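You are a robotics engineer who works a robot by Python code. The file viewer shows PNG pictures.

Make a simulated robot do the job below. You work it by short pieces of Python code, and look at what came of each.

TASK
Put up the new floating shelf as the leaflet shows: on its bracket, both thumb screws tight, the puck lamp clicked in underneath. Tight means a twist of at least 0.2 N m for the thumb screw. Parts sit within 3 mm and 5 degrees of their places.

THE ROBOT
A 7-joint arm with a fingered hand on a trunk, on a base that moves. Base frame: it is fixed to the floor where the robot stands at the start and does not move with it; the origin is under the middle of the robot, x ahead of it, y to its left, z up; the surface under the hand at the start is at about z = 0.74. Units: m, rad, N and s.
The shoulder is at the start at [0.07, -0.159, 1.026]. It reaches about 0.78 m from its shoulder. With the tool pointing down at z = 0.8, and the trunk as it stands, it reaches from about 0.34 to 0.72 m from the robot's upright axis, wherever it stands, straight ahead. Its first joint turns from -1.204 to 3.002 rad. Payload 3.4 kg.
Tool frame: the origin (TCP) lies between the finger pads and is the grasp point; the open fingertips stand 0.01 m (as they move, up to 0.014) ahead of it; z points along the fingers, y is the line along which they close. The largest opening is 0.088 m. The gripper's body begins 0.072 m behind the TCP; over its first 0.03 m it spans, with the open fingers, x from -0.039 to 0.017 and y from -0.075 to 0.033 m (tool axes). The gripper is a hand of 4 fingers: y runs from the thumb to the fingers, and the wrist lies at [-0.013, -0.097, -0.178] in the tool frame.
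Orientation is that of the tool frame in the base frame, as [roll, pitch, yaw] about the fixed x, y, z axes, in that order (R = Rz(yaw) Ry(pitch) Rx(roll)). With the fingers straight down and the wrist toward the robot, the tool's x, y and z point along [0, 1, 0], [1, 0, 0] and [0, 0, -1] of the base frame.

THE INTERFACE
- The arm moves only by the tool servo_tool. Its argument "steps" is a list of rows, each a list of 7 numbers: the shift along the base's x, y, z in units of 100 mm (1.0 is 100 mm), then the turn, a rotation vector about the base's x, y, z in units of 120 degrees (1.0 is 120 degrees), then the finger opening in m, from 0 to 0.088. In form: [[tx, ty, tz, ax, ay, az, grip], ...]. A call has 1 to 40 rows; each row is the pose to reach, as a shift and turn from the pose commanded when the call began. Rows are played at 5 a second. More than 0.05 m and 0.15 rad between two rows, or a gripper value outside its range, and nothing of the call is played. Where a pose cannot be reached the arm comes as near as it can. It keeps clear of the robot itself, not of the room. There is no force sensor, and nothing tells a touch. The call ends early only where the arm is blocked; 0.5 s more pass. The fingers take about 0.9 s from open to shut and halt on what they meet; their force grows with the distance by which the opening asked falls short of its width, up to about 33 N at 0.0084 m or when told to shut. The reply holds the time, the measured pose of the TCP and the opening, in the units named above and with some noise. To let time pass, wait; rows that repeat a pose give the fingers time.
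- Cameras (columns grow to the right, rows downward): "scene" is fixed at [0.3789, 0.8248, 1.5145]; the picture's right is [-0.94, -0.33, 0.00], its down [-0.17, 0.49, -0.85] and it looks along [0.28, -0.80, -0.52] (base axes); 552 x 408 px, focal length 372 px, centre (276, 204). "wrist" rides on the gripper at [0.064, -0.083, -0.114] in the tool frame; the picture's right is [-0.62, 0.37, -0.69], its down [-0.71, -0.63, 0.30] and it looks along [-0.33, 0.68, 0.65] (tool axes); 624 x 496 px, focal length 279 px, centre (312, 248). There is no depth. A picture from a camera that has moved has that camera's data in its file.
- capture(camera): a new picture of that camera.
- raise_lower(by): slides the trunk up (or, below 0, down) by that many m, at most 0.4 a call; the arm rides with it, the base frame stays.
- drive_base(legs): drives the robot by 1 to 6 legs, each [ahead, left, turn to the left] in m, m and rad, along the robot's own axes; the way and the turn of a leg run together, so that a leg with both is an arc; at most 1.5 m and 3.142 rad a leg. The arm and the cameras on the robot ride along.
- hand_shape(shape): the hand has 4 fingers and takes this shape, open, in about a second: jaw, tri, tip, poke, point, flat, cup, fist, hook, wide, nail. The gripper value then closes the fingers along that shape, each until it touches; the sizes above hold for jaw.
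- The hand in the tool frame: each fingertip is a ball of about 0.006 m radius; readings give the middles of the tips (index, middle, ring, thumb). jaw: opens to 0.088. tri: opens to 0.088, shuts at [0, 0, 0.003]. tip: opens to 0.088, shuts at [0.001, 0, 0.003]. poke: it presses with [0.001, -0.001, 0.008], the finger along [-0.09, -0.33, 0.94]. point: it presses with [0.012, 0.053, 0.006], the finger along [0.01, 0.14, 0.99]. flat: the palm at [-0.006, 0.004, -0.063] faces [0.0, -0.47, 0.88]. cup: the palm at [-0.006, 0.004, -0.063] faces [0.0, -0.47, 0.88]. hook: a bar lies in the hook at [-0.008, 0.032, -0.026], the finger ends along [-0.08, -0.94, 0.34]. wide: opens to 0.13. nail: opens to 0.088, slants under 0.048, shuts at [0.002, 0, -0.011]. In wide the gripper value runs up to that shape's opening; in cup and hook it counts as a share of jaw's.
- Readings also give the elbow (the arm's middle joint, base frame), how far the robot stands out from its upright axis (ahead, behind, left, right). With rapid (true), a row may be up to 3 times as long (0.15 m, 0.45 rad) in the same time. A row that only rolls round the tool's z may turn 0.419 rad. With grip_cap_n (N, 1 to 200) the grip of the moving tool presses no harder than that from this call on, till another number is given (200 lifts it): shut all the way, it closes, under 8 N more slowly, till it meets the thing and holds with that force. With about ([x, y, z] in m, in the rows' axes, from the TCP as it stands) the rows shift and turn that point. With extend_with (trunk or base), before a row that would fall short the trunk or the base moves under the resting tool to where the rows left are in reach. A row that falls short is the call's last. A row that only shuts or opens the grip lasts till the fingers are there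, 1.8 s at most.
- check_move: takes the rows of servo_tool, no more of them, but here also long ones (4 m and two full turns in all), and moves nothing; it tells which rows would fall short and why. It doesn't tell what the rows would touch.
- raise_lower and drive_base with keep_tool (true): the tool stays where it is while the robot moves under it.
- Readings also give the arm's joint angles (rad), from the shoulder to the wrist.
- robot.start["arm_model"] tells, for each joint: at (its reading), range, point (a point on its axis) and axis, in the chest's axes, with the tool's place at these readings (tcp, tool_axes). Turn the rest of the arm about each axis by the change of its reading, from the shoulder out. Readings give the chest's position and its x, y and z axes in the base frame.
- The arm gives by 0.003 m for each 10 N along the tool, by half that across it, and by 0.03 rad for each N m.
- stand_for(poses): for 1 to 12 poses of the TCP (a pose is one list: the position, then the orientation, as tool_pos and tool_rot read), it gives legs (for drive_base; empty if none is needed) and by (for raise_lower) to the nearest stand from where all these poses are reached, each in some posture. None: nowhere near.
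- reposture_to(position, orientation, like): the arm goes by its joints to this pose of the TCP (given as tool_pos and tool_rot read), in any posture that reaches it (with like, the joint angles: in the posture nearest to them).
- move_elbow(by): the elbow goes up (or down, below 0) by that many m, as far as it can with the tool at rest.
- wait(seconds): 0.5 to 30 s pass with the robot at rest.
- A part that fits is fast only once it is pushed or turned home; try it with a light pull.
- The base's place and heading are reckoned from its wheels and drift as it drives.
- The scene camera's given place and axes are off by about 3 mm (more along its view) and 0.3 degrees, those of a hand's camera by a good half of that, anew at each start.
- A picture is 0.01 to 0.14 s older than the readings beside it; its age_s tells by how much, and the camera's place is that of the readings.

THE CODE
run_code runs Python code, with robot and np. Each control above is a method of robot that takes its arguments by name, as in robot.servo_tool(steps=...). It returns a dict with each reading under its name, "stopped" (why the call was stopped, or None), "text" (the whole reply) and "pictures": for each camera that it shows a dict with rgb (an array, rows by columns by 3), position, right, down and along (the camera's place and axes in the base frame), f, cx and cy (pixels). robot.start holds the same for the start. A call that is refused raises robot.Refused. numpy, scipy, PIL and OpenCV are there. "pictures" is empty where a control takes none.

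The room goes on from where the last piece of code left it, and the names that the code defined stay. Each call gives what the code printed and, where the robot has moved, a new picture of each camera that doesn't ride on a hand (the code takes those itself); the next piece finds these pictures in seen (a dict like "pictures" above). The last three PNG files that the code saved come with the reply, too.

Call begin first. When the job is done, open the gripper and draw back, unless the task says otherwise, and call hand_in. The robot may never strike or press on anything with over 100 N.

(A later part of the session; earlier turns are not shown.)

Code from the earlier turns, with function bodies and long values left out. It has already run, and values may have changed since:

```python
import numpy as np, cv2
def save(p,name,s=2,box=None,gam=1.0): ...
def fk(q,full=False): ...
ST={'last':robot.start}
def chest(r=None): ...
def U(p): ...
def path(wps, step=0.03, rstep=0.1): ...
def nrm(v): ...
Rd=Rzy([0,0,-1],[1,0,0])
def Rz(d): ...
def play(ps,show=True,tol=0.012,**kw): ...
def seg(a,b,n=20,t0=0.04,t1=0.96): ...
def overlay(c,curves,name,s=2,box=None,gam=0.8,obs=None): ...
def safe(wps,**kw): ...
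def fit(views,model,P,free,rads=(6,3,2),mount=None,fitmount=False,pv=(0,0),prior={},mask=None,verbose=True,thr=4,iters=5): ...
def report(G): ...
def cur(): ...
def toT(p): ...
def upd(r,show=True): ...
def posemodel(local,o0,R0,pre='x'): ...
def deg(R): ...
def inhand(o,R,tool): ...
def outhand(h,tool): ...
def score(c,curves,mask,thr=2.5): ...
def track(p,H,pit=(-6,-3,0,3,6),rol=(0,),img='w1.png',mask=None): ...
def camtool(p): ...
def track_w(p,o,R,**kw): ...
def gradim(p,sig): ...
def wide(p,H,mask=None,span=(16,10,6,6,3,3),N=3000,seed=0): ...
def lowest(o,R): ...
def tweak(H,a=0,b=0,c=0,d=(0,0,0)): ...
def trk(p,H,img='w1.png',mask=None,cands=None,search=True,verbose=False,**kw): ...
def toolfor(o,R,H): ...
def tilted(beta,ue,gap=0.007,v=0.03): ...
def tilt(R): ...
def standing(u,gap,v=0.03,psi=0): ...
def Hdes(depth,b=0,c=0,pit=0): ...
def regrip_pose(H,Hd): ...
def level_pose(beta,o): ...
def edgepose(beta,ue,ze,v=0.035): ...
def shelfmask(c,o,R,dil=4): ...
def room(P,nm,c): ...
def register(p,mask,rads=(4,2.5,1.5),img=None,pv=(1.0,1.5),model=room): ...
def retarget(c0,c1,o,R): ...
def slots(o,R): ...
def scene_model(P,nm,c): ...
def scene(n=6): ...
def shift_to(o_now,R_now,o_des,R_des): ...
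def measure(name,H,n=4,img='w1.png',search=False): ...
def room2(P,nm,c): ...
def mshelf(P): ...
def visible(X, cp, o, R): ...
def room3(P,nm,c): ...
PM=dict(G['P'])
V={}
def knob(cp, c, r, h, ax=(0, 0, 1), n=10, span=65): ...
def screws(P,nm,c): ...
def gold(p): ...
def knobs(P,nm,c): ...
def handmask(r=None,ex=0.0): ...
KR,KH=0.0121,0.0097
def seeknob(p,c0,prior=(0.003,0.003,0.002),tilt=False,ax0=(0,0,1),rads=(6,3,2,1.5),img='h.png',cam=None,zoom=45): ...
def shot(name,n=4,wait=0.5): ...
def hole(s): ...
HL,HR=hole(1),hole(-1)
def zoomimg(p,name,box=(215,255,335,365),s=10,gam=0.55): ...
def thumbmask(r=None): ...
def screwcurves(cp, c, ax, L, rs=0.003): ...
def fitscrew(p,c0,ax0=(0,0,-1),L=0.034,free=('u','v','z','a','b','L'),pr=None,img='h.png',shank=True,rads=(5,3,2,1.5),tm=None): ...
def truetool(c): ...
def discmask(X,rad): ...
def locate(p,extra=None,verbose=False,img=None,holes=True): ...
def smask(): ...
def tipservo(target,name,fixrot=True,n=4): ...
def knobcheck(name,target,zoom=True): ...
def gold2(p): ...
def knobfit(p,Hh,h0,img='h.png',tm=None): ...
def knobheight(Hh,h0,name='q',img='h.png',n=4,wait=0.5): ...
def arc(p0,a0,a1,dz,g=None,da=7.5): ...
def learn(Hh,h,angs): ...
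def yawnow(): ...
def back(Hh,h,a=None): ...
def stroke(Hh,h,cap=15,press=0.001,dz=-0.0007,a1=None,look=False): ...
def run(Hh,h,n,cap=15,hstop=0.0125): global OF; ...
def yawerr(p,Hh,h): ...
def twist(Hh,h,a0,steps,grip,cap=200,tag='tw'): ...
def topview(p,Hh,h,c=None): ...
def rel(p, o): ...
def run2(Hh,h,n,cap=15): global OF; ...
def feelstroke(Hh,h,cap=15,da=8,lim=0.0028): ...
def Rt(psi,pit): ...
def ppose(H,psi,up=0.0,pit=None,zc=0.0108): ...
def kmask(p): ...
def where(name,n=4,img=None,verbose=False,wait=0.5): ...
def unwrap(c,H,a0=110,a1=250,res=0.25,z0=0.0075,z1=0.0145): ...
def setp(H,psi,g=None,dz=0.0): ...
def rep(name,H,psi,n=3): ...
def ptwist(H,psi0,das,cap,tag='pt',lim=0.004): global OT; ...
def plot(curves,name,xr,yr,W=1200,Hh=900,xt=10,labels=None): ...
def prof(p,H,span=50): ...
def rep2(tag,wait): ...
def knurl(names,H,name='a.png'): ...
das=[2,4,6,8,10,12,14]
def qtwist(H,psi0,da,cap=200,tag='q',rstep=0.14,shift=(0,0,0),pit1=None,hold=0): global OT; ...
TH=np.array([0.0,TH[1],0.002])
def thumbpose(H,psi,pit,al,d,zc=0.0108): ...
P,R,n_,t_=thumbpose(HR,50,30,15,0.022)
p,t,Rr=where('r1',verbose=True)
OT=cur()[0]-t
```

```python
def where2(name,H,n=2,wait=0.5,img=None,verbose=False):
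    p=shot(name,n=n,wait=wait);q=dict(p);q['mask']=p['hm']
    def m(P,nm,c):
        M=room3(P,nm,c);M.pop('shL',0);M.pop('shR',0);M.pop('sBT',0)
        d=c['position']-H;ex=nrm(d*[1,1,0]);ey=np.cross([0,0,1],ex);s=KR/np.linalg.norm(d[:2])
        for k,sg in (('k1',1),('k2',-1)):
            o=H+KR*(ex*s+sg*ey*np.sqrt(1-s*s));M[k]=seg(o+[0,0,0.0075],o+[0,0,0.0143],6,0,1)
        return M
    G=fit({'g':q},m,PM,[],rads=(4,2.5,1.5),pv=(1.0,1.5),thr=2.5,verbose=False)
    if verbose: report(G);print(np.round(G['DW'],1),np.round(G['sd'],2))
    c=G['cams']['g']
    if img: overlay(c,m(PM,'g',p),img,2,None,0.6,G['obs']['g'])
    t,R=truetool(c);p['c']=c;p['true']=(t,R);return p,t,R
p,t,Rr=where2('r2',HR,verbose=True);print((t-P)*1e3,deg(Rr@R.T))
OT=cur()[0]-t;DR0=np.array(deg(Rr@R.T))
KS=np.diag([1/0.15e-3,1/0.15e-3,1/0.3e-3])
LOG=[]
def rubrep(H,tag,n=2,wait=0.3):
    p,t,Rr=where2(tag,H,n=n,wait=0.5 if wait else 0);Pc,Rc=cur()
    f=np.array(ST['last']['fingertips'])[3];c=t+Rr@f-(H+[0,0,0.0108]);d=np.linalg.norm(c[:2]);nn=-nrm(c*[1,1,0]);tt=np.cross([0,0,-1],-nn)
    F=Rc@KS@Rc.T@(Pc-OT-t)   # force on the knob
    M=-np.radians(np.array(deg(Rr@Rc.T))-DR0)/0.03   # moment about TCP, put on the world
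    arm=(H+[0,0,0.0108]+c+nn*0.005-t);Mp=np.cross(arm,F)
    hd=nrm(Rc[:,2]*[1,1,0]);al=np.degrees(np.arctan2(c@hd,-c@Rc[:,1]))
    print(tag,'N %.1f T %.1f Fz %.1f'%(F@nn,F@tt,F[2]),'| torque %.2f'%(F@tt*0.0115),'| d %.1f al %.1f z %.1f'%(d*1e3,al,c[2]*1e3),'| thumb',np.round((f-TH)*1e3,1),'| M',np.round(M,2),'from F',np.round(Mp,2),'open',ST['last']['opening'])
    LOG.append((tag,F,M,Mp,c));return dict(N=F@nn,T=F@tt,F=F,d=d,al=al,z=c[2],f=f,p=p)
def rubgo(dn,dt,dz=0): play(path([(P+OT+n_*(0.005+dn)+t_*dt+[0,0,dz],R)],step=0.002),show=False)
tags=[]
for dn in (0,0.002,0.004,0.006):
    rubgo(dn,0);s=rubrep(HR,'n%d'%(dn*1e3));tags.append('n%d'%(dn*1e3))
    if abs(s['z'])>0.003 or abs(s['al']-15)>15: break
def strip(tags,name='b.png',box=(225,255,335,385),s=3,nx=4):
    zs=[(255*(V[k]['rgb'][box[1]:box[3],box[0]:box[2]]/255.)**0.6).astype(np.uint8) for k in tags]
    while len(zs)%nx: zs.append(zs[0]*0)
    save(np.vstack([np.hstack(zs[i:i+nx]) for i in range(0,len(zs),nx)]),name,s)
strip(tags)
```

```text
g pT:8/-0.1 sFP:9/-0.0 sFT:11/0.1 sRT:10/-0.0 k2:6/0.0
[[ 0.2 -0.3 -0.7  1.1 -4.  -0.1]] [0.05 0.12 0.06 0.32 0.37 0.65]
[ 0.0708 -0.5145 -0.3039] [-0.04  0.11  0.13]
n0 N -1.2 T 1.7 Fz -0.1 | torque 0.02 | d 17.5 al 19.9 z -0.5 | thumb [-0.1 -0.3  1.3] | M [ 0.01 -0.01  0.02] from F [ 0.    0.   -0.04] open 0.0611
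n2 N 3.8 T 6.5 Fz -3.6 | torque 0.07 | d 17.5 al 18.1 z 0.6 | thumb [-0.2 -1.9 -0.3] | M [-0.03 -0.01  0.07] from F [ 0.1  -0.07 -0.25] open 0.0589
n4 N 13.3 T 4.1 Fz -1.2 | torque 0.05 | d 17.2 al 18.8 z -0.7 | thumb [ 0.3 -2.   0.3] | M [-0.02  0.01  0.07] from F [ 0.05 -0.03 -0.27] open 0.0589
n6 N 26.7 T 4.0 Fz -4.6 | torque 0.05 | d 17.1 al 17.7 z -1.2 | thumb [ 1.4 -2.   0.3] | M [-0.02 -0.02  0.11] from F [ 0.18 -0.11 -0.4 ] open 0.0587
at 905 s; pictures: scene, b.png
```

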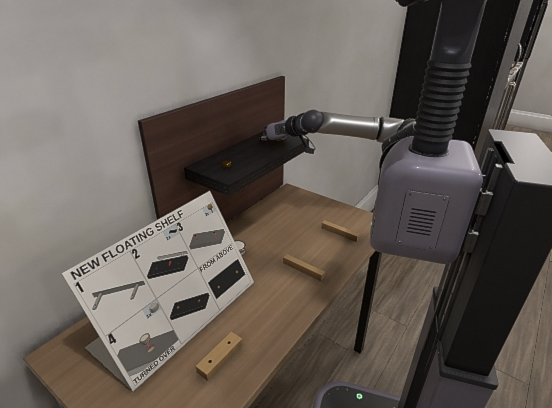

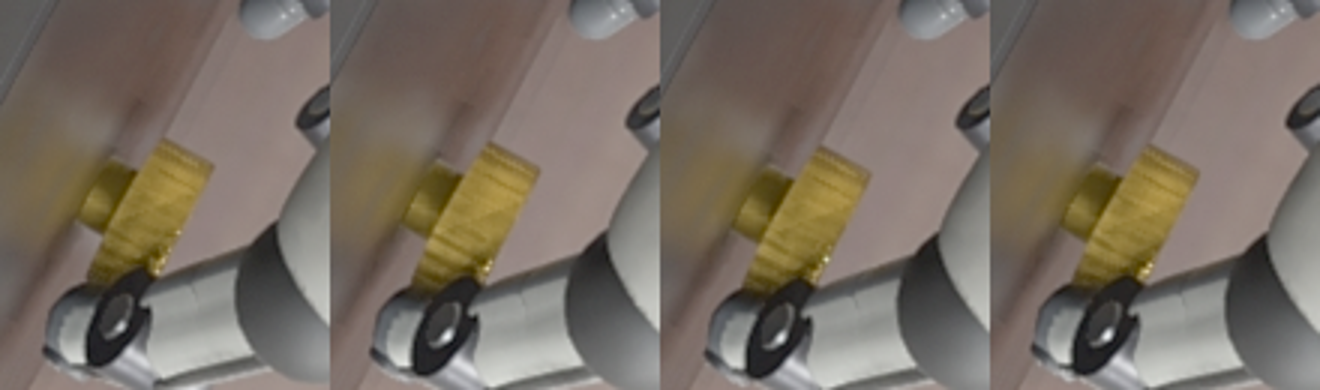

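```python
tags=['n6'];a0=s['al']
for dt in (0.002,0.004,0.006,0.008):
    rubgo(0.006+0.08*dt,dt);tg='t%d'%(dt*1e3);s=rubrep(HR,tg);tags.append(tg)
    q=np.array(ST['last']['joint angles']);c_,C_=chest();a,b=fk(q);pf=U(c_+C_@a);print('   fk-true',np.round((pf-s['p']['true'][0])*1e3,1),'cmd-true',np.round((cur()[0]-OT-s['p']['true'][0])*1e3,1))
    if abs(s['z'])>0.0035 or s['al']<a0-14 or s['T']>26: break
strip(tags);knurl(tags,HR)
```

```text
t2 N 28.0 T 10.0 Fz -7.3 | torque 0.11 | d 16.1 al 14.9 z -1.3 | thumb [ 1.8 -0.9  0.2] | M [ 0.04 -0.01  0.03] from F [ 0.25 -0.16 -0.55] open 0.059
   fk-true [-1.3 -3.9 -0. ] cmd-true [-0.7  5.4 -0.3]
t4 N 30.7 T 9.6 Fz -3.0 | torque 0.11 | d 16.5 al 16.5 z -0.8 | thumb [-0.3 -0.5  1.2] | M [ 0.08  0.01 -0.01] from F [ 0.11 -0.06 -0.53] open 0.0595
   fk-true [-0.6 -4.2  0.6] cmd-true [-0.9  6.   0.6]
t6 N 28.2 T 15.0 Fz -0.7 | torque 0.17 | d 16.6 al 11.0 z -0.1 | thumb [-1.2 -0.9  0.3] | M [ 0.09 -0.01 -0.07] from F [ 0.02 -0.01 -0.6 ] open 0.0602
   fk-true [-0.6 -3.6  1.1] cmd-true [-1.6  6.2  1.2]
t8 N 19.5 T 10.4 Fz 1.2 | torque 0.12 | d 17.2 al -17.6 z -2.5 | thumb [ 2.5 -1.   0. ] | M [ 0.07 -0.02  0.09] from F [ 0.03 -0.01 -0.09] open 0.0593
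   fk-true [-1.1 -3.7  0.8] cmd-true [1.2 3.2 0.5]
at 911 s; pictures: scene, b.png, a.png
```

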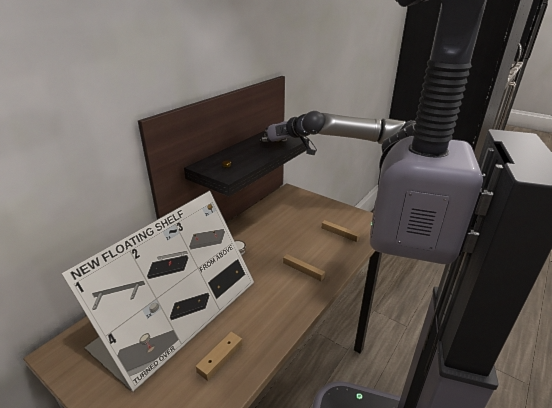

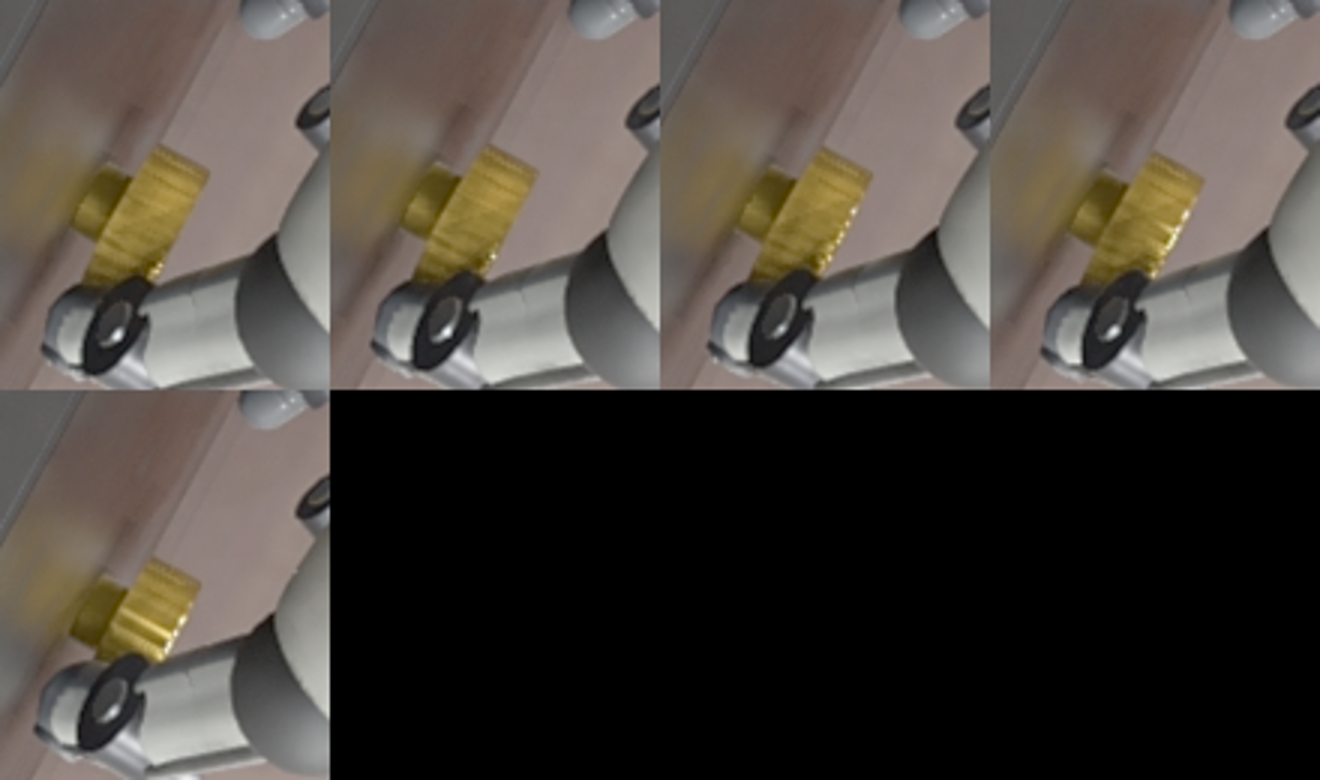

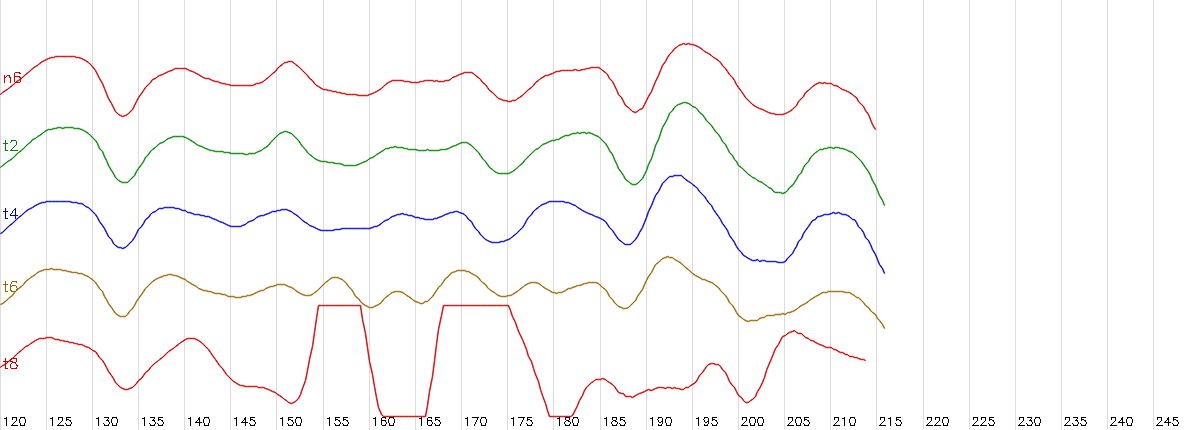

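```python
play(path([(P+OT+t_*0.006-n_*0.002,R),(P+OT,R)],step=0.003),show=False)
P,R,n_,t_=thumbpose(HR,50,30,0,0.022)
play(path([(P+OT,R)],step=0.003),show=False)
p,t,Rr=where2('r2',HR);print((t-P)*1e3,deg(Rr@R.T));OT=cur()[0]-t;DR0=np.array(deg(Rr@R.T))
rubgo(-0.002,0);s=rubrep(HR,'c0');t00=s['p']['true'][0];tags=['c0']
for cap in (6,12,20,200):
    play(path([(None,None,0.0)]),show=False,grip_cap_n=cap);s=rubrep(HR,'c%d'%cap);tags.append('c%d'%cap)
    print('   cap',cap,'moved in tool',np.round((s['p']['true'][0]-t00)@R*1e3,1),ST['last']['fingertips'])
    if abs(s['z'])>0.0035 or abs(s['al'])>20: break
play(path([(None,None,0.06)]),show=False);s=rubrep(HR,'ce');print(np.round((s['p']['true'][0]-t00)@R*1e3,1))
strip(tags+['ce'])
```

```text
[-0.6747  0.1547 -0.5166] [-0.02  0.21  0.1 ]
c0 N -7.0 T 2.7 Fz 0.4 | torque 0.03 | d 18.9 al 3.9 z -1.0 | thumb [ 0.4 -0.9  1. ] | M [-0.    0.03  0.03] from F [-0.02  0.02 -0.09] open 0.0593
Traceback (most recent call last):
  File "code113", line 19, in rubrep
    p,t,Rr=where2(tag,H,n=n,wait=0.5 if wait else 0);Pc,Rc=cur()
           ~~~~~~^^^^^^^^^^^^^^^^^^^^^^^^^^^^^^^^^^^
  File "code113", line 2, in where2
    p=shot(name,n=n,wait=wait);q=dict(p);q['mask']=p['hm']
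  File "code72", line 25, in shot
    p=capT('wrist',n);p['tool']=camtool(p);p['read']=meas();p['g']=ST['last']['opening'];p['hm']=handmask();V[name]=p;return p
  File "code4", line 51, in capT
    def capT(cam,n=1): return toT(cap(cam,n))
                                  ~~~^^^^^^^
TypeError: 'int' object is not callable
at 920 s; pictures: scene
```

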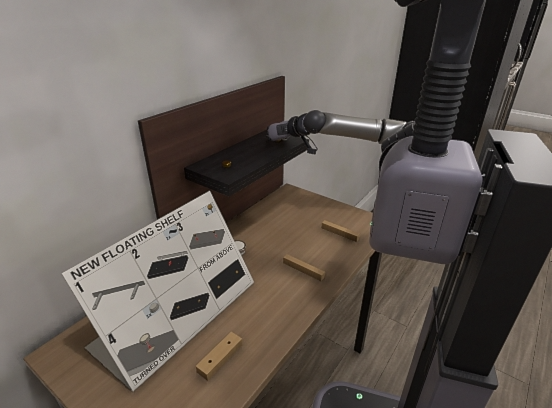

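```python
import linecache,re
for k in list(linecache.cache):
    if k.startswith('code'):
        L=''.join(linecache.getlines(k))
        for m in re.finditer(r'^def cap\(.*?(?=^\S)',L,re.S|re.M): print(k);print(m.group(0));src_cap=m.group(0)
exec(src_cap);print(cap)
```

```text
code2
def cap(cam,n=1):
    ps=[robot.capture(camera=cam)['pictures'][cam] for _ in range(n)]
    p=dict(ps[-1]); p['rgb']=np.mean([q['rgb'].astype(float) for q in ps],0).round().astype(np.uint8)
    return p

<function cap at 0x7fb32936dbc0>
at 920 s; pictures: none, as the robot has not moved
```

```python
for cp_ in (6,12,20,200):
    play(path([(None,None,0.0)]),show=False,grip_cap_n=cp_);s=rubrep(HR,'c%d'%cp_);tags.append('c%d'%cp_)
    print('   cap',cp_,'moved in tool',np.round((s['p']['true'][0]-t00)@R*1e3,1),ST['last']['fingertips'])
    if abs(s['z'])>0.0035 or abs(s['al'])>25: break
play(path([(None,None,0.06)]),show=False);s=rubrep(HR,'ce');print(np.round((s['p']['true'][0]-t00)@R*1e3,1))
strip(tags+['ce'])
```

```text
c6 N 0.5 T 1.1 Fz 0.9 | torque 0.01 | d 15.6 al -3.9 z 0.3 | thumb [ 0.3  3.5 -1.4] | M [-0.    0.02  0.09] from F [-0.02  0.02 -0.03] open 0.0182
   cap 6 moved in tool [ 0.1 -1.2 -0.2] [[0.0017, -0.0009, 0.0014], [-0.0074, -0.0022, -0.0497], [-0.0217, -0.0042, -0.0556], [0.0003, -0.0326, 0.0006]]
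c12 N -0.6 T 0.7 Fz -0.3 | torque 0.01 | d 15.3 al 4.4 z 0.5 | thumb [-0.9  3.6  0.7] | M [-0.01  0.01  0.1 ] from F [ 0.01 -0.   -0.02] open 0.0122
   cap 12 moved in tool [ 0.  -1.  -0.5] [[0.0017, -0.0024, 0.0022], [-0.0074, -0.0022, -0.0497], [-0.0217, -0.0042, -0.0556], [-0.0009, -0.0325, 0.0027]]
c20 N -1.9 T -0.5 Fz -0.4 | torque -0.01 | d 16.0 al -0.4 z 0.1 | thumb [0.  2.7 0.1] | M [-0.   -0.    0.11] from F [ 0.01 -0.01  0.01] open 0.0096
   cap 20 moved in tool [ 0.1 -0.8 -0.8] [[0.0017, -0.0024, 0.0022], [-0.0074, -0.0022, -0.0497], [-0.0217, -0.0042, -0.0556], [0.0, -0.0334, 0.0021]]
c200 N 3.4 T 2.4 Fz -1.2 | torque 0.03 | d 15.9 al 5.4 z -0.5 | thumb [0.  3.7 1.1] | M [-0.    0.08  0.15] from F [ 0.03 -0.02 -0.07] open 0.0034
   cap 200 moved in tool [-0.2 -1.6 -0.1] [[0.0017, -0.0024, 0.0022], [-0.0074, -0.0022, -0.0497], [-0.0217, -0.0042, -0.0556], [0.0, -0.0324, 0.0031]]
ce N -8.0 T 2.8 Fz 0.3 | torque 0.03 | d 18.4 al 1.8 z -0.2 | thumb [ 0.1 -0.6 -0.1] | M [-0.    0.04  0.02] from F [-0.01  0.01 -0.09] open 0.0592
[-0.   0.1  0.1]
at 926 s; pictures: scene, b.png
```

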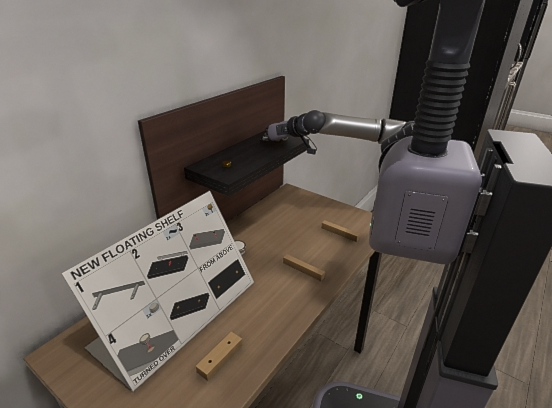

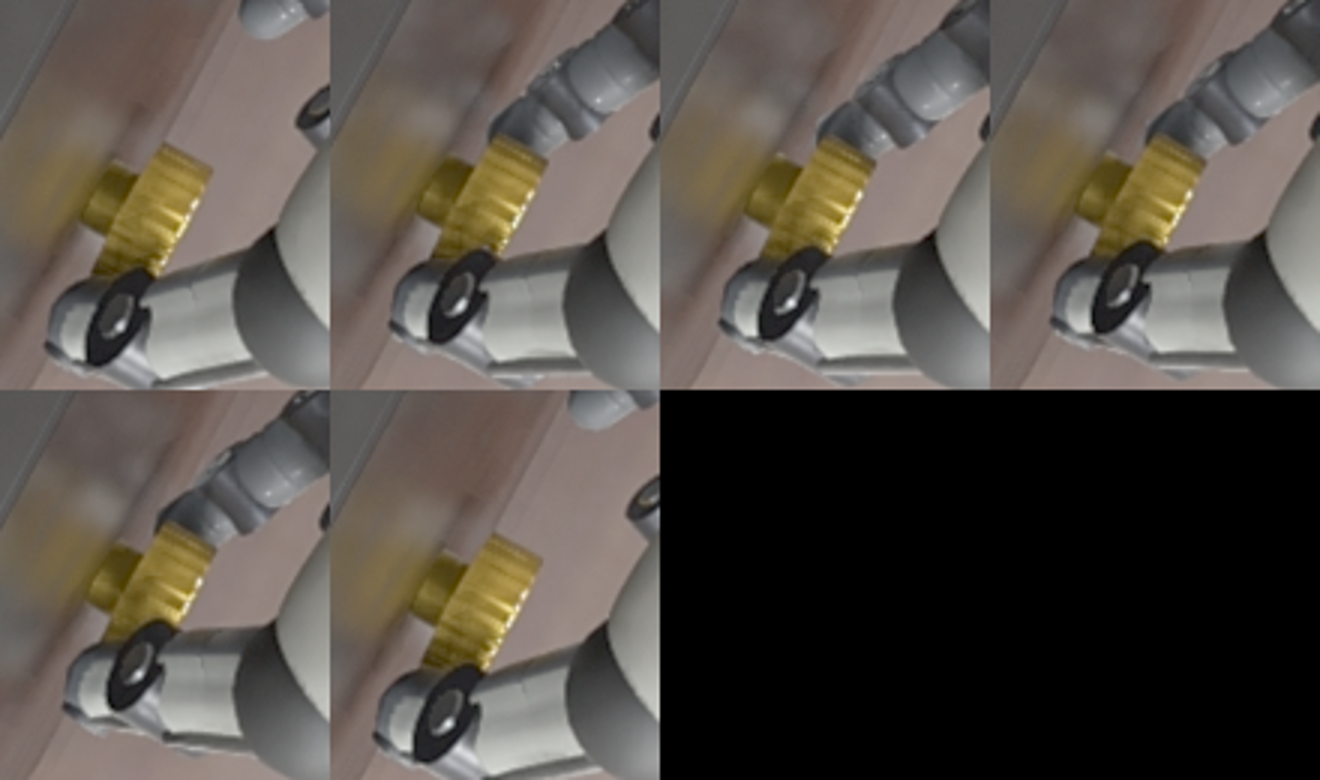

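```python
play(path([(cur()[0]-R[:,1]*0.003,None),(cur()[0]-R[:,1]*0.003+[0,0,0.02],None),(None,None,0.088)],step=0.008),show=False)
upd(robot.wait(seconds=0.5),False)
TH=np.array(ST['last']['fingertips'])[3];print(TH);TH[0]=0
P,R,n_,t_=thumbpose(HR,50,30,-90,0.022)
safe([(P+OT+[0,0,0.02],R),(P+OT,R)],step=0.008)
p,t,Rr=where2('r2',HR,verbose=True);print((t-P)*1e3,deg(Rr@R.T));OT=cur()[0]-t;DR0=np.array(deg(Rr@R.T))
tags=[]
for i,dn in enumerate((-0.003,0,0.002,0.004,0.006,0.003,-0.003)):
    rubgo(dn,0);s=rubrep(HR,'l%d'%i);tags.append('l%d'%i)
    print('    dn',dn,'lag in tool',np.round((cur()[0]-OT-s['p']['true'][0])@R*1e3,1),'rot in tool',np.round((np.array(deg(s['p']['true'][1]@R.T))-DR0)@R,2))
    if abs(s['z'])>0.004 or abs(s['al']+90)>25: rubgo(-0.003,0);break
strip(tags,box=(185,275,335,405),s=2)
```

```text
[-0.0005 -0.0508  0.0013]
t 935.0 stop None pos [ 0.8613 -0.0273  1.0391] err [ 2.3 -0.6 -1.2] rerr [-0.1  0.3 -0.1] open 0.0814 q [ 2.44  1.74  0.66  2.   -2.64 -0.76 -0.17]
g pT:10/-0.0 sFP:7/0.0 sFT:11/-0.0 sRT:5/0.0 k1:6/0.0
[[ 0.6  0.7 -0.9 -0.8 -4.3 -0.2]] [0.05 0.14 0.06 0.35 0.34 0.66]
[1.648  1.2329 0.5757] [-0.08  0.1   0.08]
l0 N -5.3 T 22.1 Fz -2.2 | torque 0.25 | d 17.7 al -79.9 z 0.3 | thumb [-0.5  0.   0. ] | M [-0.05 -0.02  0.01] from F [ 0.09 -0.06 -0.32] open 0.0814
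    dn -0.003 lag in tool [ 1.   3.1 -2. ] rot in tool [-0.    0.08  0.04]
l1 N 5.3 T 1.6 Fz 5.3 | torque 0.02 | d 17.9 al -89.2 z -0.1 | thumb [-0.5  0.   0. ] | M [0.01 0.01 0.09] from F [-0.23  0.15  0.28] open 0.0797
    dn 0 lag in tool [-1.1  0.2  0.6] rot in tool [ 0.13 -0.02  0.07]
l2 N 10.0 T 9.9 Fz 2.0 | torque 0.11 | d 17.5 al -89.3 z -0.8 | thumb [0.9 1.3 0.8] | M [ 0.03 -0.    0.24] from F [-0.08  0.03  0.55] open 0.0776
    dn 0.002 lag in tool [-1.   1.5  2.3] rot in tool [ 0.38 -0.03  0.18]
l3 N 11.8 T 28.5 Fz 0.7 | torque 0.33 | d 15.9 al -79.0 z -0.1 | thumb [ 0.6  1.5 -0.2] | M [-0.1  -0.07  0.41] from F [-0.01 -0.01  0.45] open 0.0781
    dn 0.004 lag in tool [-0.5  4.5  1.5] rot in tool [0.58 0.2  0.4 ]
l4 N 28.6 T 31.3 Fz 6.3 | torque 0.36 | d 17.8 al -77.7 z -0.1 | thumb [ 0.7  1.7 -0.3] | M [-0.01 -0.06  0.48] from F [-0.24  0.13  1.2 ] open 0.0774
    dn 0.006 lag in tool [-2.4  5.5  4.6] rot in tool [0.75 0.09 0.36]
l5 N 11.8 T 30.2 Fz 4.8 | torque 0.35 | d 15.9 al -76.1 z -0.7 | thumb [0. 1. 0.] | M [-0.22 -0.03  0.5 ] from F [-0.18  0.11  0.37] open 0.0777
    dn 0.003 lag in tool [-0.9  4.8  0.4] rot in tool [0.62 0.28 0.65]
l6 N -7.0 T 27.0 Fz 0.3 | torque 0.31 | d 18.2 al -90.7 z 1.5 | thumb [-1.7  4.3 -0.9] | M [-0.03 -0.02  0.1 ] from F [-0.05  0.02 -0.14] open 0.0779
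    dn -0.003 lag in tool [ 0.5  4.1 -1.8] rot in tool [0.13 0.06 0.11]
at 947 s; pictures: scene, b.png
```

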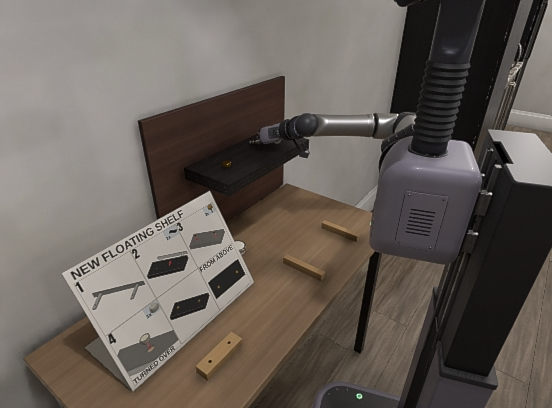

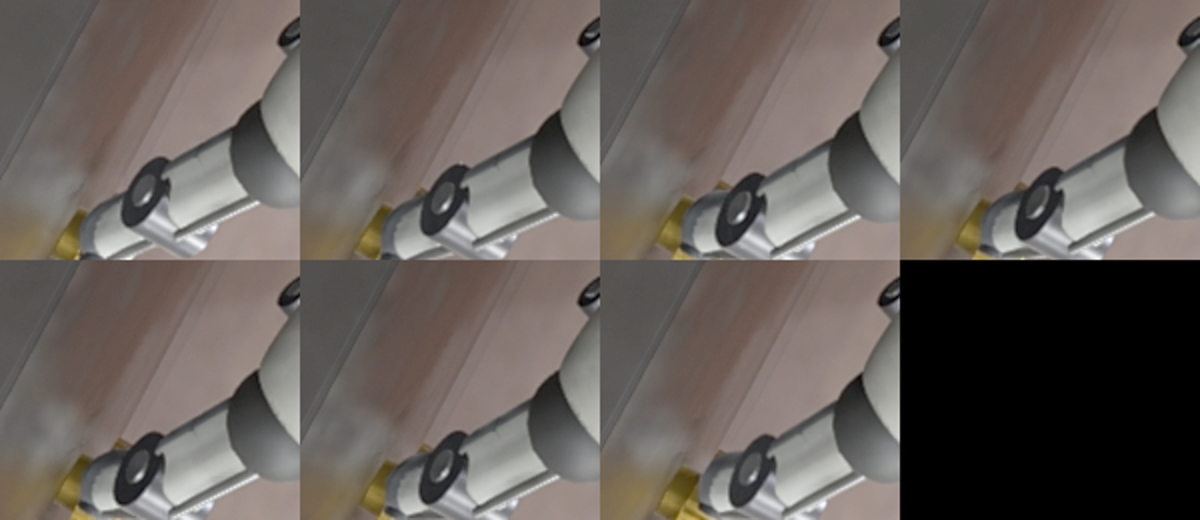

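```python
play(path([(cur()[0]+[0,0,0.02],None),(None,None,0.06)],step=0.008),show=False)
def rubsetup(H,psi=50,pit=30,al=20):
    global P,R,n_,t_,OT,DR0,TH
    TH=np.array([0.0,-0.0365,0.002])
    P,R,n_,t_=thumbpose(H,psi,pit,al,0.022)
    safe([(P+OT+[0,0,0.02],R,0.06),(P+OT+[0,0,0.004],R)],step=0.008,rstep=0.06)
    es=[];ds=[]
    for k,dd in enumerate(([0,0,0.003],[0,0,0],-n_*0.001,[0,0,0.0005])):
        play(path([(P+OT+dd,R)],step=0.004),show=False)
        p,t,Rr=where2('r2',H,verbose=(k==1));es.append(cur()[0]-t);ds.append(deg(Rr@R.T))
        if k==0: OT=es[0]
    print(np.round(np.array(es)*1e3,1).tolist());OT=np.mean(es,0);DR0=np.mean(ds,0)
OT=np.array([-0.0015,0.0,0.0])
rubsetup(HR)
tags=[]
for dn in (0.001,0.005,0.008):
    rubgo(dn,0,0.0005);tg='N%d'%(dn*1e3);s=rubrep(HR,tg);tags.append(tg)
    if abs(s['z'])>0.003 or abs(s['al']-20)>15: break
strip(tags)
```

```text
t 952.4 stop None pos [ 0.8593 -0.069   1.0451] err [0.8 2.7 0.8] rerr [-0.1  0.3  0. ] open 0.0602 q [ 2.41  1.86  0.77  1.95 -2.5  -0.71 -0.42]
g pT:8/-0.1 sFP:7/0.0 sFT:9/0.1 sRT:9/-0.1 k2:6/0.0
[[ 0.1  0.2 -0.8  0.8 -0.9  0.7]] [0.05 0.13 0.06 0.37 0.39 0.77]
[[-1.3, -1.0, 0.3], [-1.5, -2.2, -0.8], [-1.4, -2.1, 0.2], [-1.6, -1.1, 0.4]]
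N1 N 7.2 T -0.5 Fz 0.0 | torque -0.01 | d 18.4 al 18.4 z 0.1 | thumb [ 0.4 -1.4  0. ] | M [ 0.01 -0.03 -0.04] from F [ 0.01 -0.   -0.06] open 0.06
N5 N 20.2 T -2.1 Fz 5.3 | torque -0.02 | d 17.3 al 18.1 z 0.3 | thumb [-0.8 -2.2 -0.7] | M [-0.04 -0.    0.  ] from F [-0.14  0.12 -0.15] open 0.06
N8 N 36.4 T -1.7 Fz -0.5 | torque -0.02 | d 17.0 al 20.2 z 0.2 | thumb [-0.2 -2.3 -0.2] | M [ 0.    0.01 -0.01] from F [ 0.04 -0.02 -0.38] open 0.0595
at 961 s; pictures: scene, b.png
```

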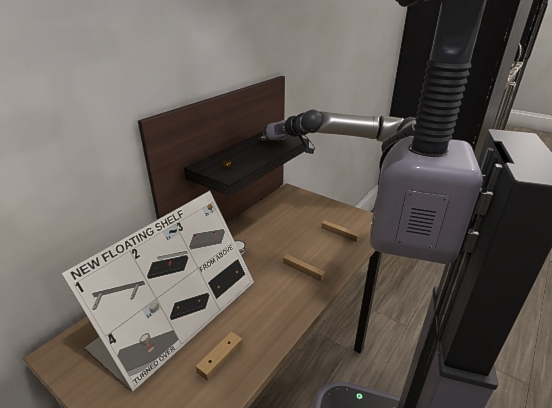

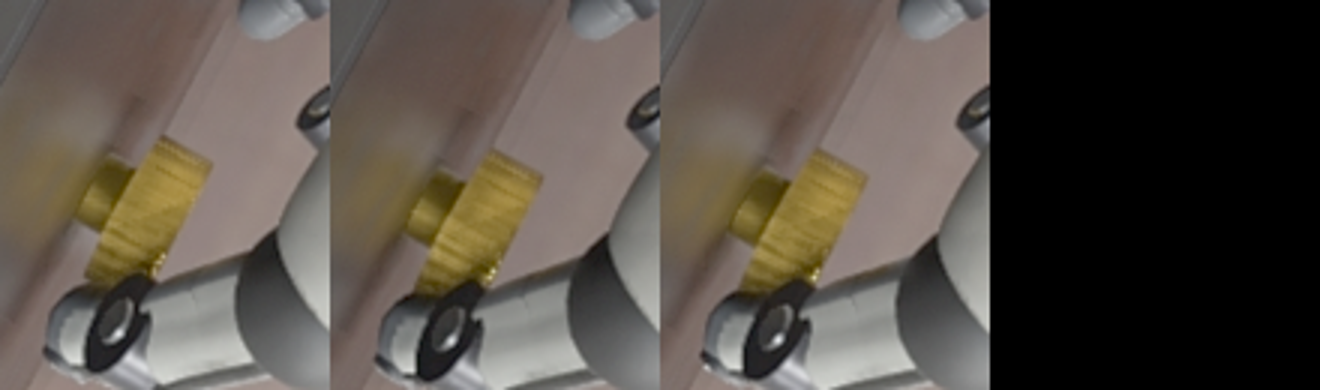

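```python
def rubrun(H,tags,dts=(0.003,0.006,0.008,0.010,0.0115,0.013,0.0145),dn=0.009,Tmax=25):
    best=0;dz=0.0005
    for dt in dts:
        rubgo(dn,dt,dz);tg='T%.1f'%(dt*1e3);s=rubrep(H,tg);tags.append(tg);best=max(best,s['T'])
        dz-=np.clip(s['F'][2]*0.00012,-0.0008,0.0008)
        if abs(s['z'])>0.0035 or s['al']<-5 or s['T']>Tmax or np.linalg.norm(s['F'])>62: break
    return s,dt,dz
s,dt,dz=rubrun(HR,tags)
strip(tags);knurl(tags,HR)
```

```text
T3.0 N 44.1 T 6.5 Fz -1.0 | torque 0.07 | d 17.6 al 14.9 z -0.0 | thumb [-0.2 -2.3 -0.2] | M [ 0.07  0.01 -0.09] from F [ 0.05 -0.03 -0.58] open 0.0597
T6.0 N 41.9 T 14.8 Fz -2.4 | torque 0.17 | d 16.4 al 12.9 z 0.0 | thumb [-0.5 -0.8  0.1] | M [ 0.04  0.01 -0.1 ] from F [ 0.08 -0.05 -0.73] open 0.0601
T8.0 N 37.5 T 20.8 Fz -0.5 | torque 0.24 | d 16.3 al 9.3 z -0.2 | thumb [-0.5 -0.8  0.1] | M [ 0.03  0.01 -0.12] from F [ 0.03 -0.01 -0.81] open 0.061
T10.0 N 26.1 T 18.0 Fz -4.0 | torque 0.21 | d 17.6 al -12.4 z -1.7 | thumb [ 2.4 -1.8  1.4] | M [0.07 0.03 0.02] from F [ 0.22 -0.11 -0.32] open 0.061
at 966 s; pictures: scene, b.png, a.png
```

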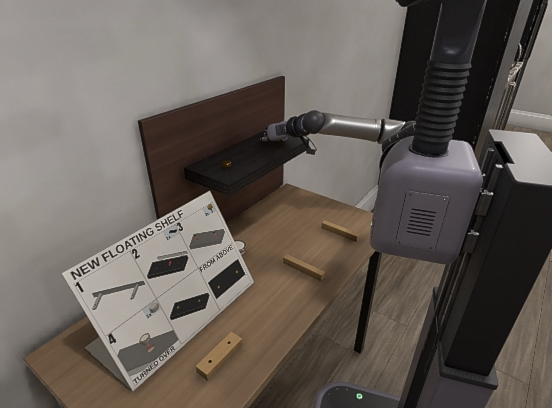

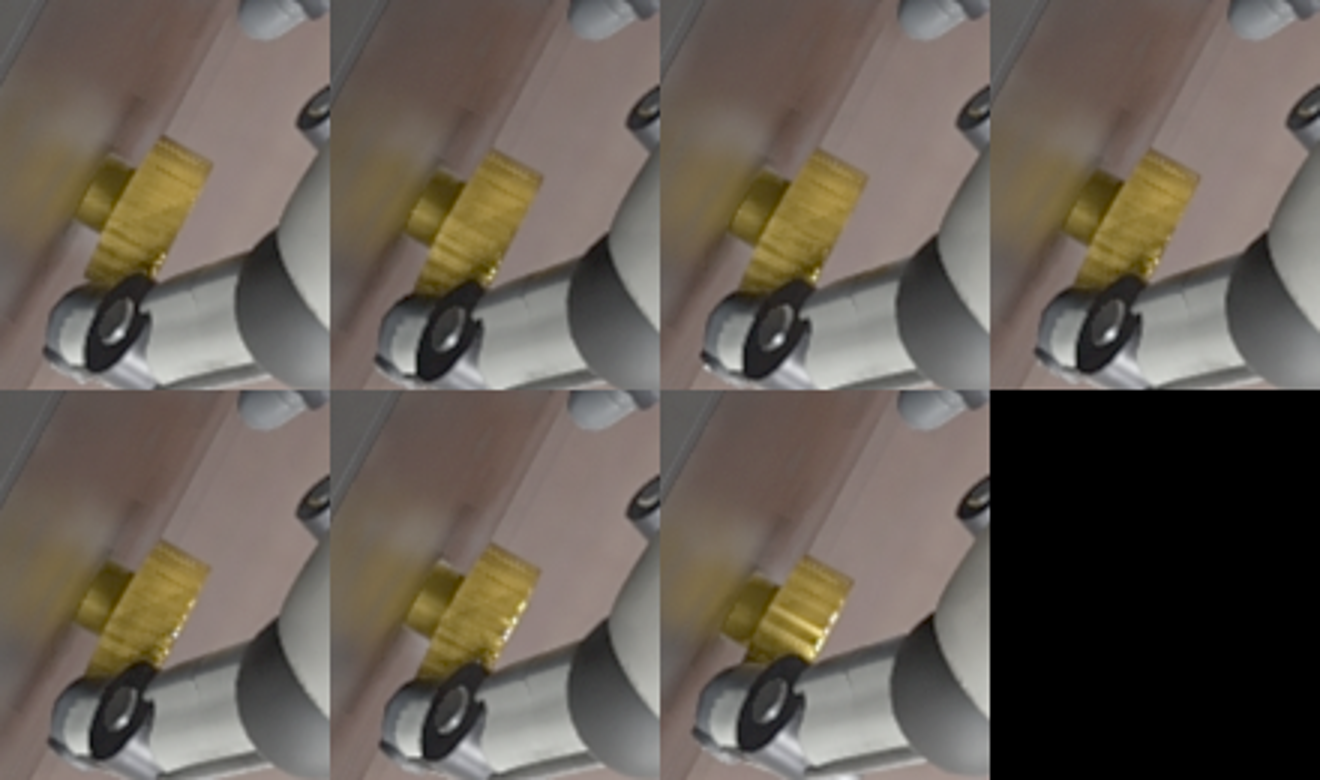

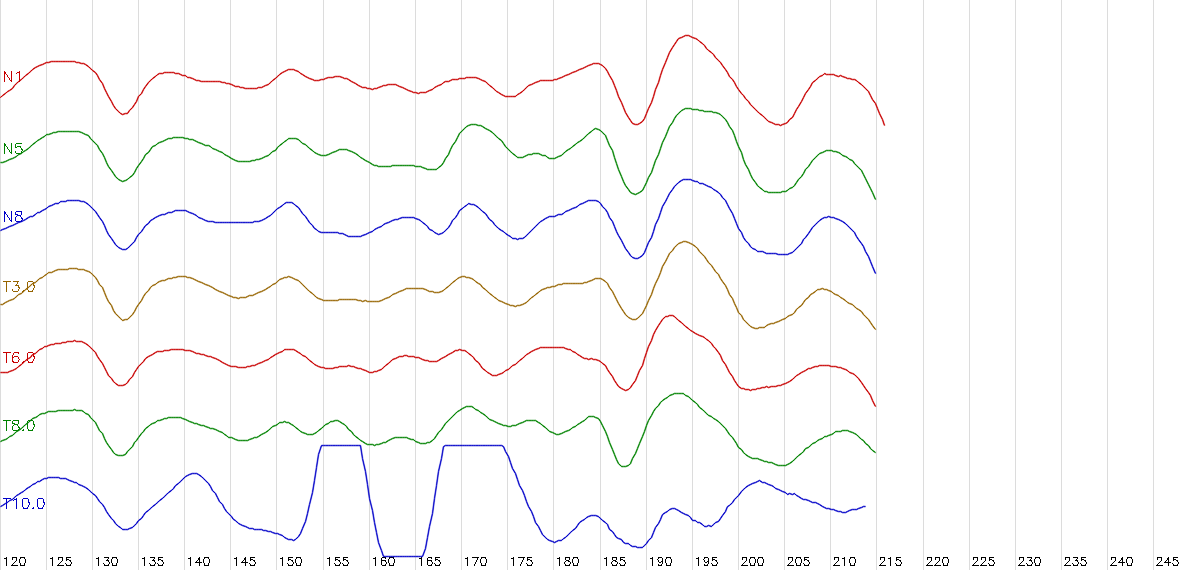

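```python
def ruboff():
    play(path([(P+OT+t_*0.008+n_*0.004,R),(P+OT+t_*0.004-n_*0.002,R),(P+OT,R)],step=0.003),show=False)
ruboff()
CS=np.linalg.inv(KS)
def rubforce(H,tags,seq,pre='F'):
    s=rubrep(H,pre+'s');tags.append(pre+'s');out=[]
    for N,Tt in seq:
        t=s['p']['true'][0];a=np.radians(np.clip(s['al'],-15,25));hd=nrm(R[:,2]*[1,1,0]);y=R[:,1]
        nn=y*np.cos(a)-hd*np.sin(a);tt=-hd*np.cos(a)-y*np.sin(a);Fd=N*nn+Tt*tt
        tgt=t+OT+R@CS@R.T@Fd+R@(np.array([0.08,0.03,0.05])*1e-3*(R.T@(Fd-s['F'])))
        if np.linalg.norm(tgt-(P+OT+n_*0.005))>0.021: print('far');break
        play(path([(tgt,R)],step=0.002),show=False);tg='%s%d_%d'%(pre,N,Tt);s=rubrep(H,tg);tags.append(tg);out.append(s['T'])
        if abs(s['z'])>0.0035 or s['al']<-15 or np.linalg.norm(s['F'])>66 or s['T']>29: break
    return s
rubgo(0.004,0,0.0005);tags=[]
s=rubforce(HR,tags,[(35,3),(50,12),(51,20),(51,25),(51,28),(51,31),(52,33)])
s=rubrep(HR,'hold');tags.append('hold')
strip(tags);knurl(tags,HR)
```

```text
Fs N 12.9 T 4.1 Fz 0.5 | torque 0.05 | d 18.0 al 21.1 z -0.1 | thumb [ 0.2 -3.  -0.2] | M [-0.    0.02 -0.02] from F [ 0.    0.01 -0.3 ] open 0.0615
F35_3 N 37.5 T -0.2 Fz 2.0 | torque -0.00 | d 16.5 al 21.5 z -0.3 | thumb [-0.1 -1.7  0. ] | M [ 0.    0.   -0.01] from F [-0.02  0.03 -0.46] open 0.0595
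F50_12 N 48.9 T 12.4 Fz 0.8 | torque 0.14 | d 16.3 al 19.3 z -0.2 | thumb [-0.8 -1.9  0.2] | M [ 0.08  0.02 -0.1 ] from F [-0.01  0.02 -0.91] open 0.0601
F51_20 N 54.4 T 17.2 Fz -0.7 | torque 0.20 | d 16.6 al 12.9 z 0.9 | thumb [-1.7 -1.6  0.4] | M [ 0.05 -0.03 -0.1 ] from F [-0.   -0.01 -0.86] open 0.0619
F51_25 N 45.3 T 26.2 Fz -0.4 | torque 0.30 | d 17.4 al -11.0 z 0.3 | thumb [ 0.7 -1.5  0. ] | M [ 0.08 -0.07  0.05] from F [ 0.08 -0.03 -0.45] open 0.0604
F51_28 N 47.6 T 25.7 Fz -2.5 | torque 0.30 | d 17.3 al -5.8 z -0.3 | thumb [ 1.  -2.6  1.3] | M [ 0.06 -0.01  0.06] from F [ 0.19 -0.09 -0.57] open 0.0611
F51_31 N 31.6 T 27.8 Fz -0.5 | torque 0.32 | d 16.3 al -24.6 z 0.1 | thumb [ 2.2 -2.4  0.7] | M [ 0.08 -0.06  0.11] from F [ 0.13 -0.06 -0.29] open 0.0615
hold N 31.0 T 27.7 Fz -0.3 | torque 0.32 | d 16.2 al -24.6 z 0.0 | thumb [ 2.2 -2.4  0.7] | M [ 0.08 -0.04  0.13] from F [ 0.13 -0.05 -0.3 ] open 0.0615
at 979 s; pictures: scene, b.png, a.png
```

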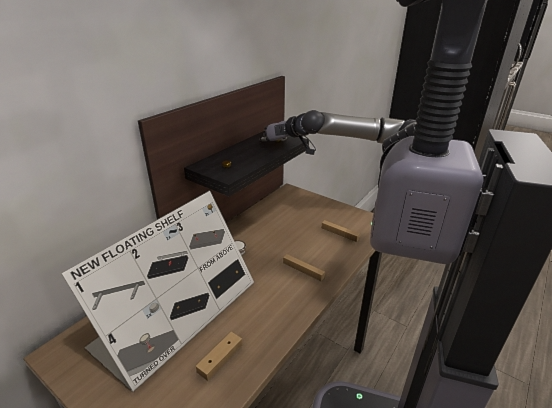

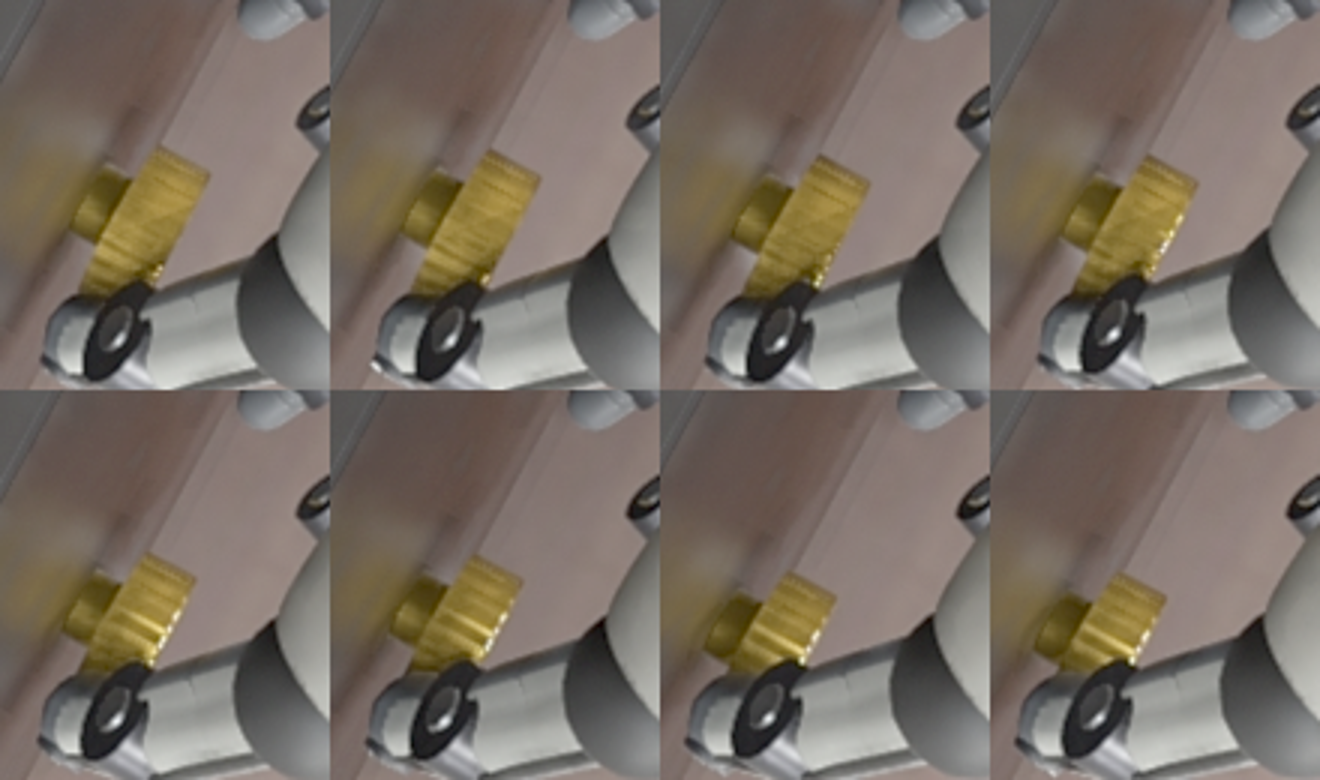

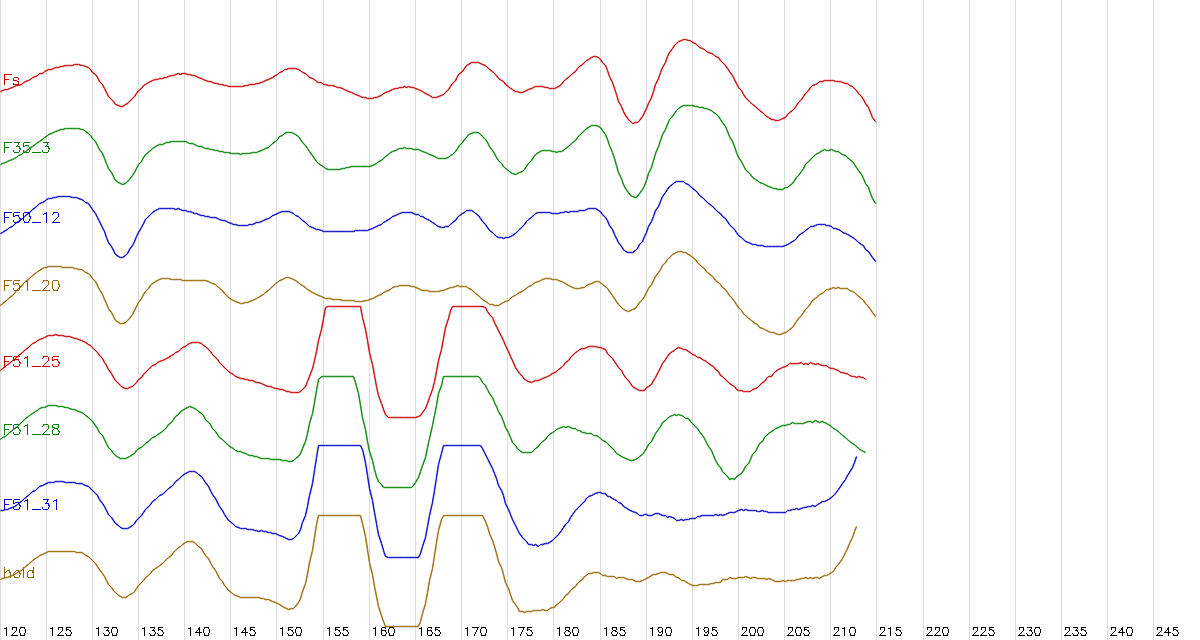

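```python
def rubrelease(s):
    t=s['p']['true'][0];a=np.radians(s['al']);hd=nrm(R[:,2]*[1,1,0]);y=R[:,1]
    nn=y*np.cos(a)-hd*np.sin(a);tt=-hd*np.cos(a)-y*np.sin(a)
    play(path([(t+OT+R@CS@R.T@(12*nn+5*tt),R),(t+OT-nn*0.004+tt*0.002,R),(t+OT-nn*0.008+tt*0.002,R)],step=0.003),show=False)
rubrelease(s)
p,t,Rr=where2('after',HR,n=6);zoomimg(p,'a.png',(195,235,365,395),6)
safe([(cur()[0]+[-0.005,0,0.05],None)],step=0.015)
RV=Rz(70)@Rd;THW=np.array([0.0,-0.0505,0.0012])
PV=HL+[0,0,0.0158+0.0055]-RV@THW
safe([(np.array([0.83,0.05,1.11]),Rt(60,60)),(PV+[0,0,0.04],RV,0.088)])
p,t,Rr=where('v0',img='h.png',verbose=True);print((t-cur()[0])*1e3,deg(Rr@RV.T),ST['last']['fingertips'])
```

```text
t 983.1 stop None pos [ 0.8419 -0.0591  1.0925] err [1.5 0.6 0.1] rerr [-0.2  0.3  0.1] open 0.0594 q [ 2.45  1.88  0.9   2.05 -2.38 -0.87 -0.51]
t 987.0 stop None pos [0.8614 0.2257 1.0908] err [-1.2 -1.7 -0.4] rerr [ 0.  -0.2  0.1] open 0.0816 q [ 2.08  0.83  1.03  1.22 -0.81 -1.02 -0.71]
n 54 med 0.077 in<.7 1.0 
g pL:12/-0.2 pTb:4/-0.1 lL:14/0.1 sFT:7/0.0 sBT:3/-0.1 sLT:14/0.0
[[-0.3 -0.3 -0.9 -0.1 -1.1  0.4]] [0.14 0.11 0.2  0.77 0.68 0.36]
[0.7325 1.1821 0.2727] [-0.01 -0.2   0.14] [[0.0003, 0.0486, 0.0025], [-0.007, -0.0033, -0.0406], [-0.0214, -0.006, -0.0467], [-0.0004, -0.0496, 0.0007]]
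at 988 s; pictures: scene, a.png, h.png
```

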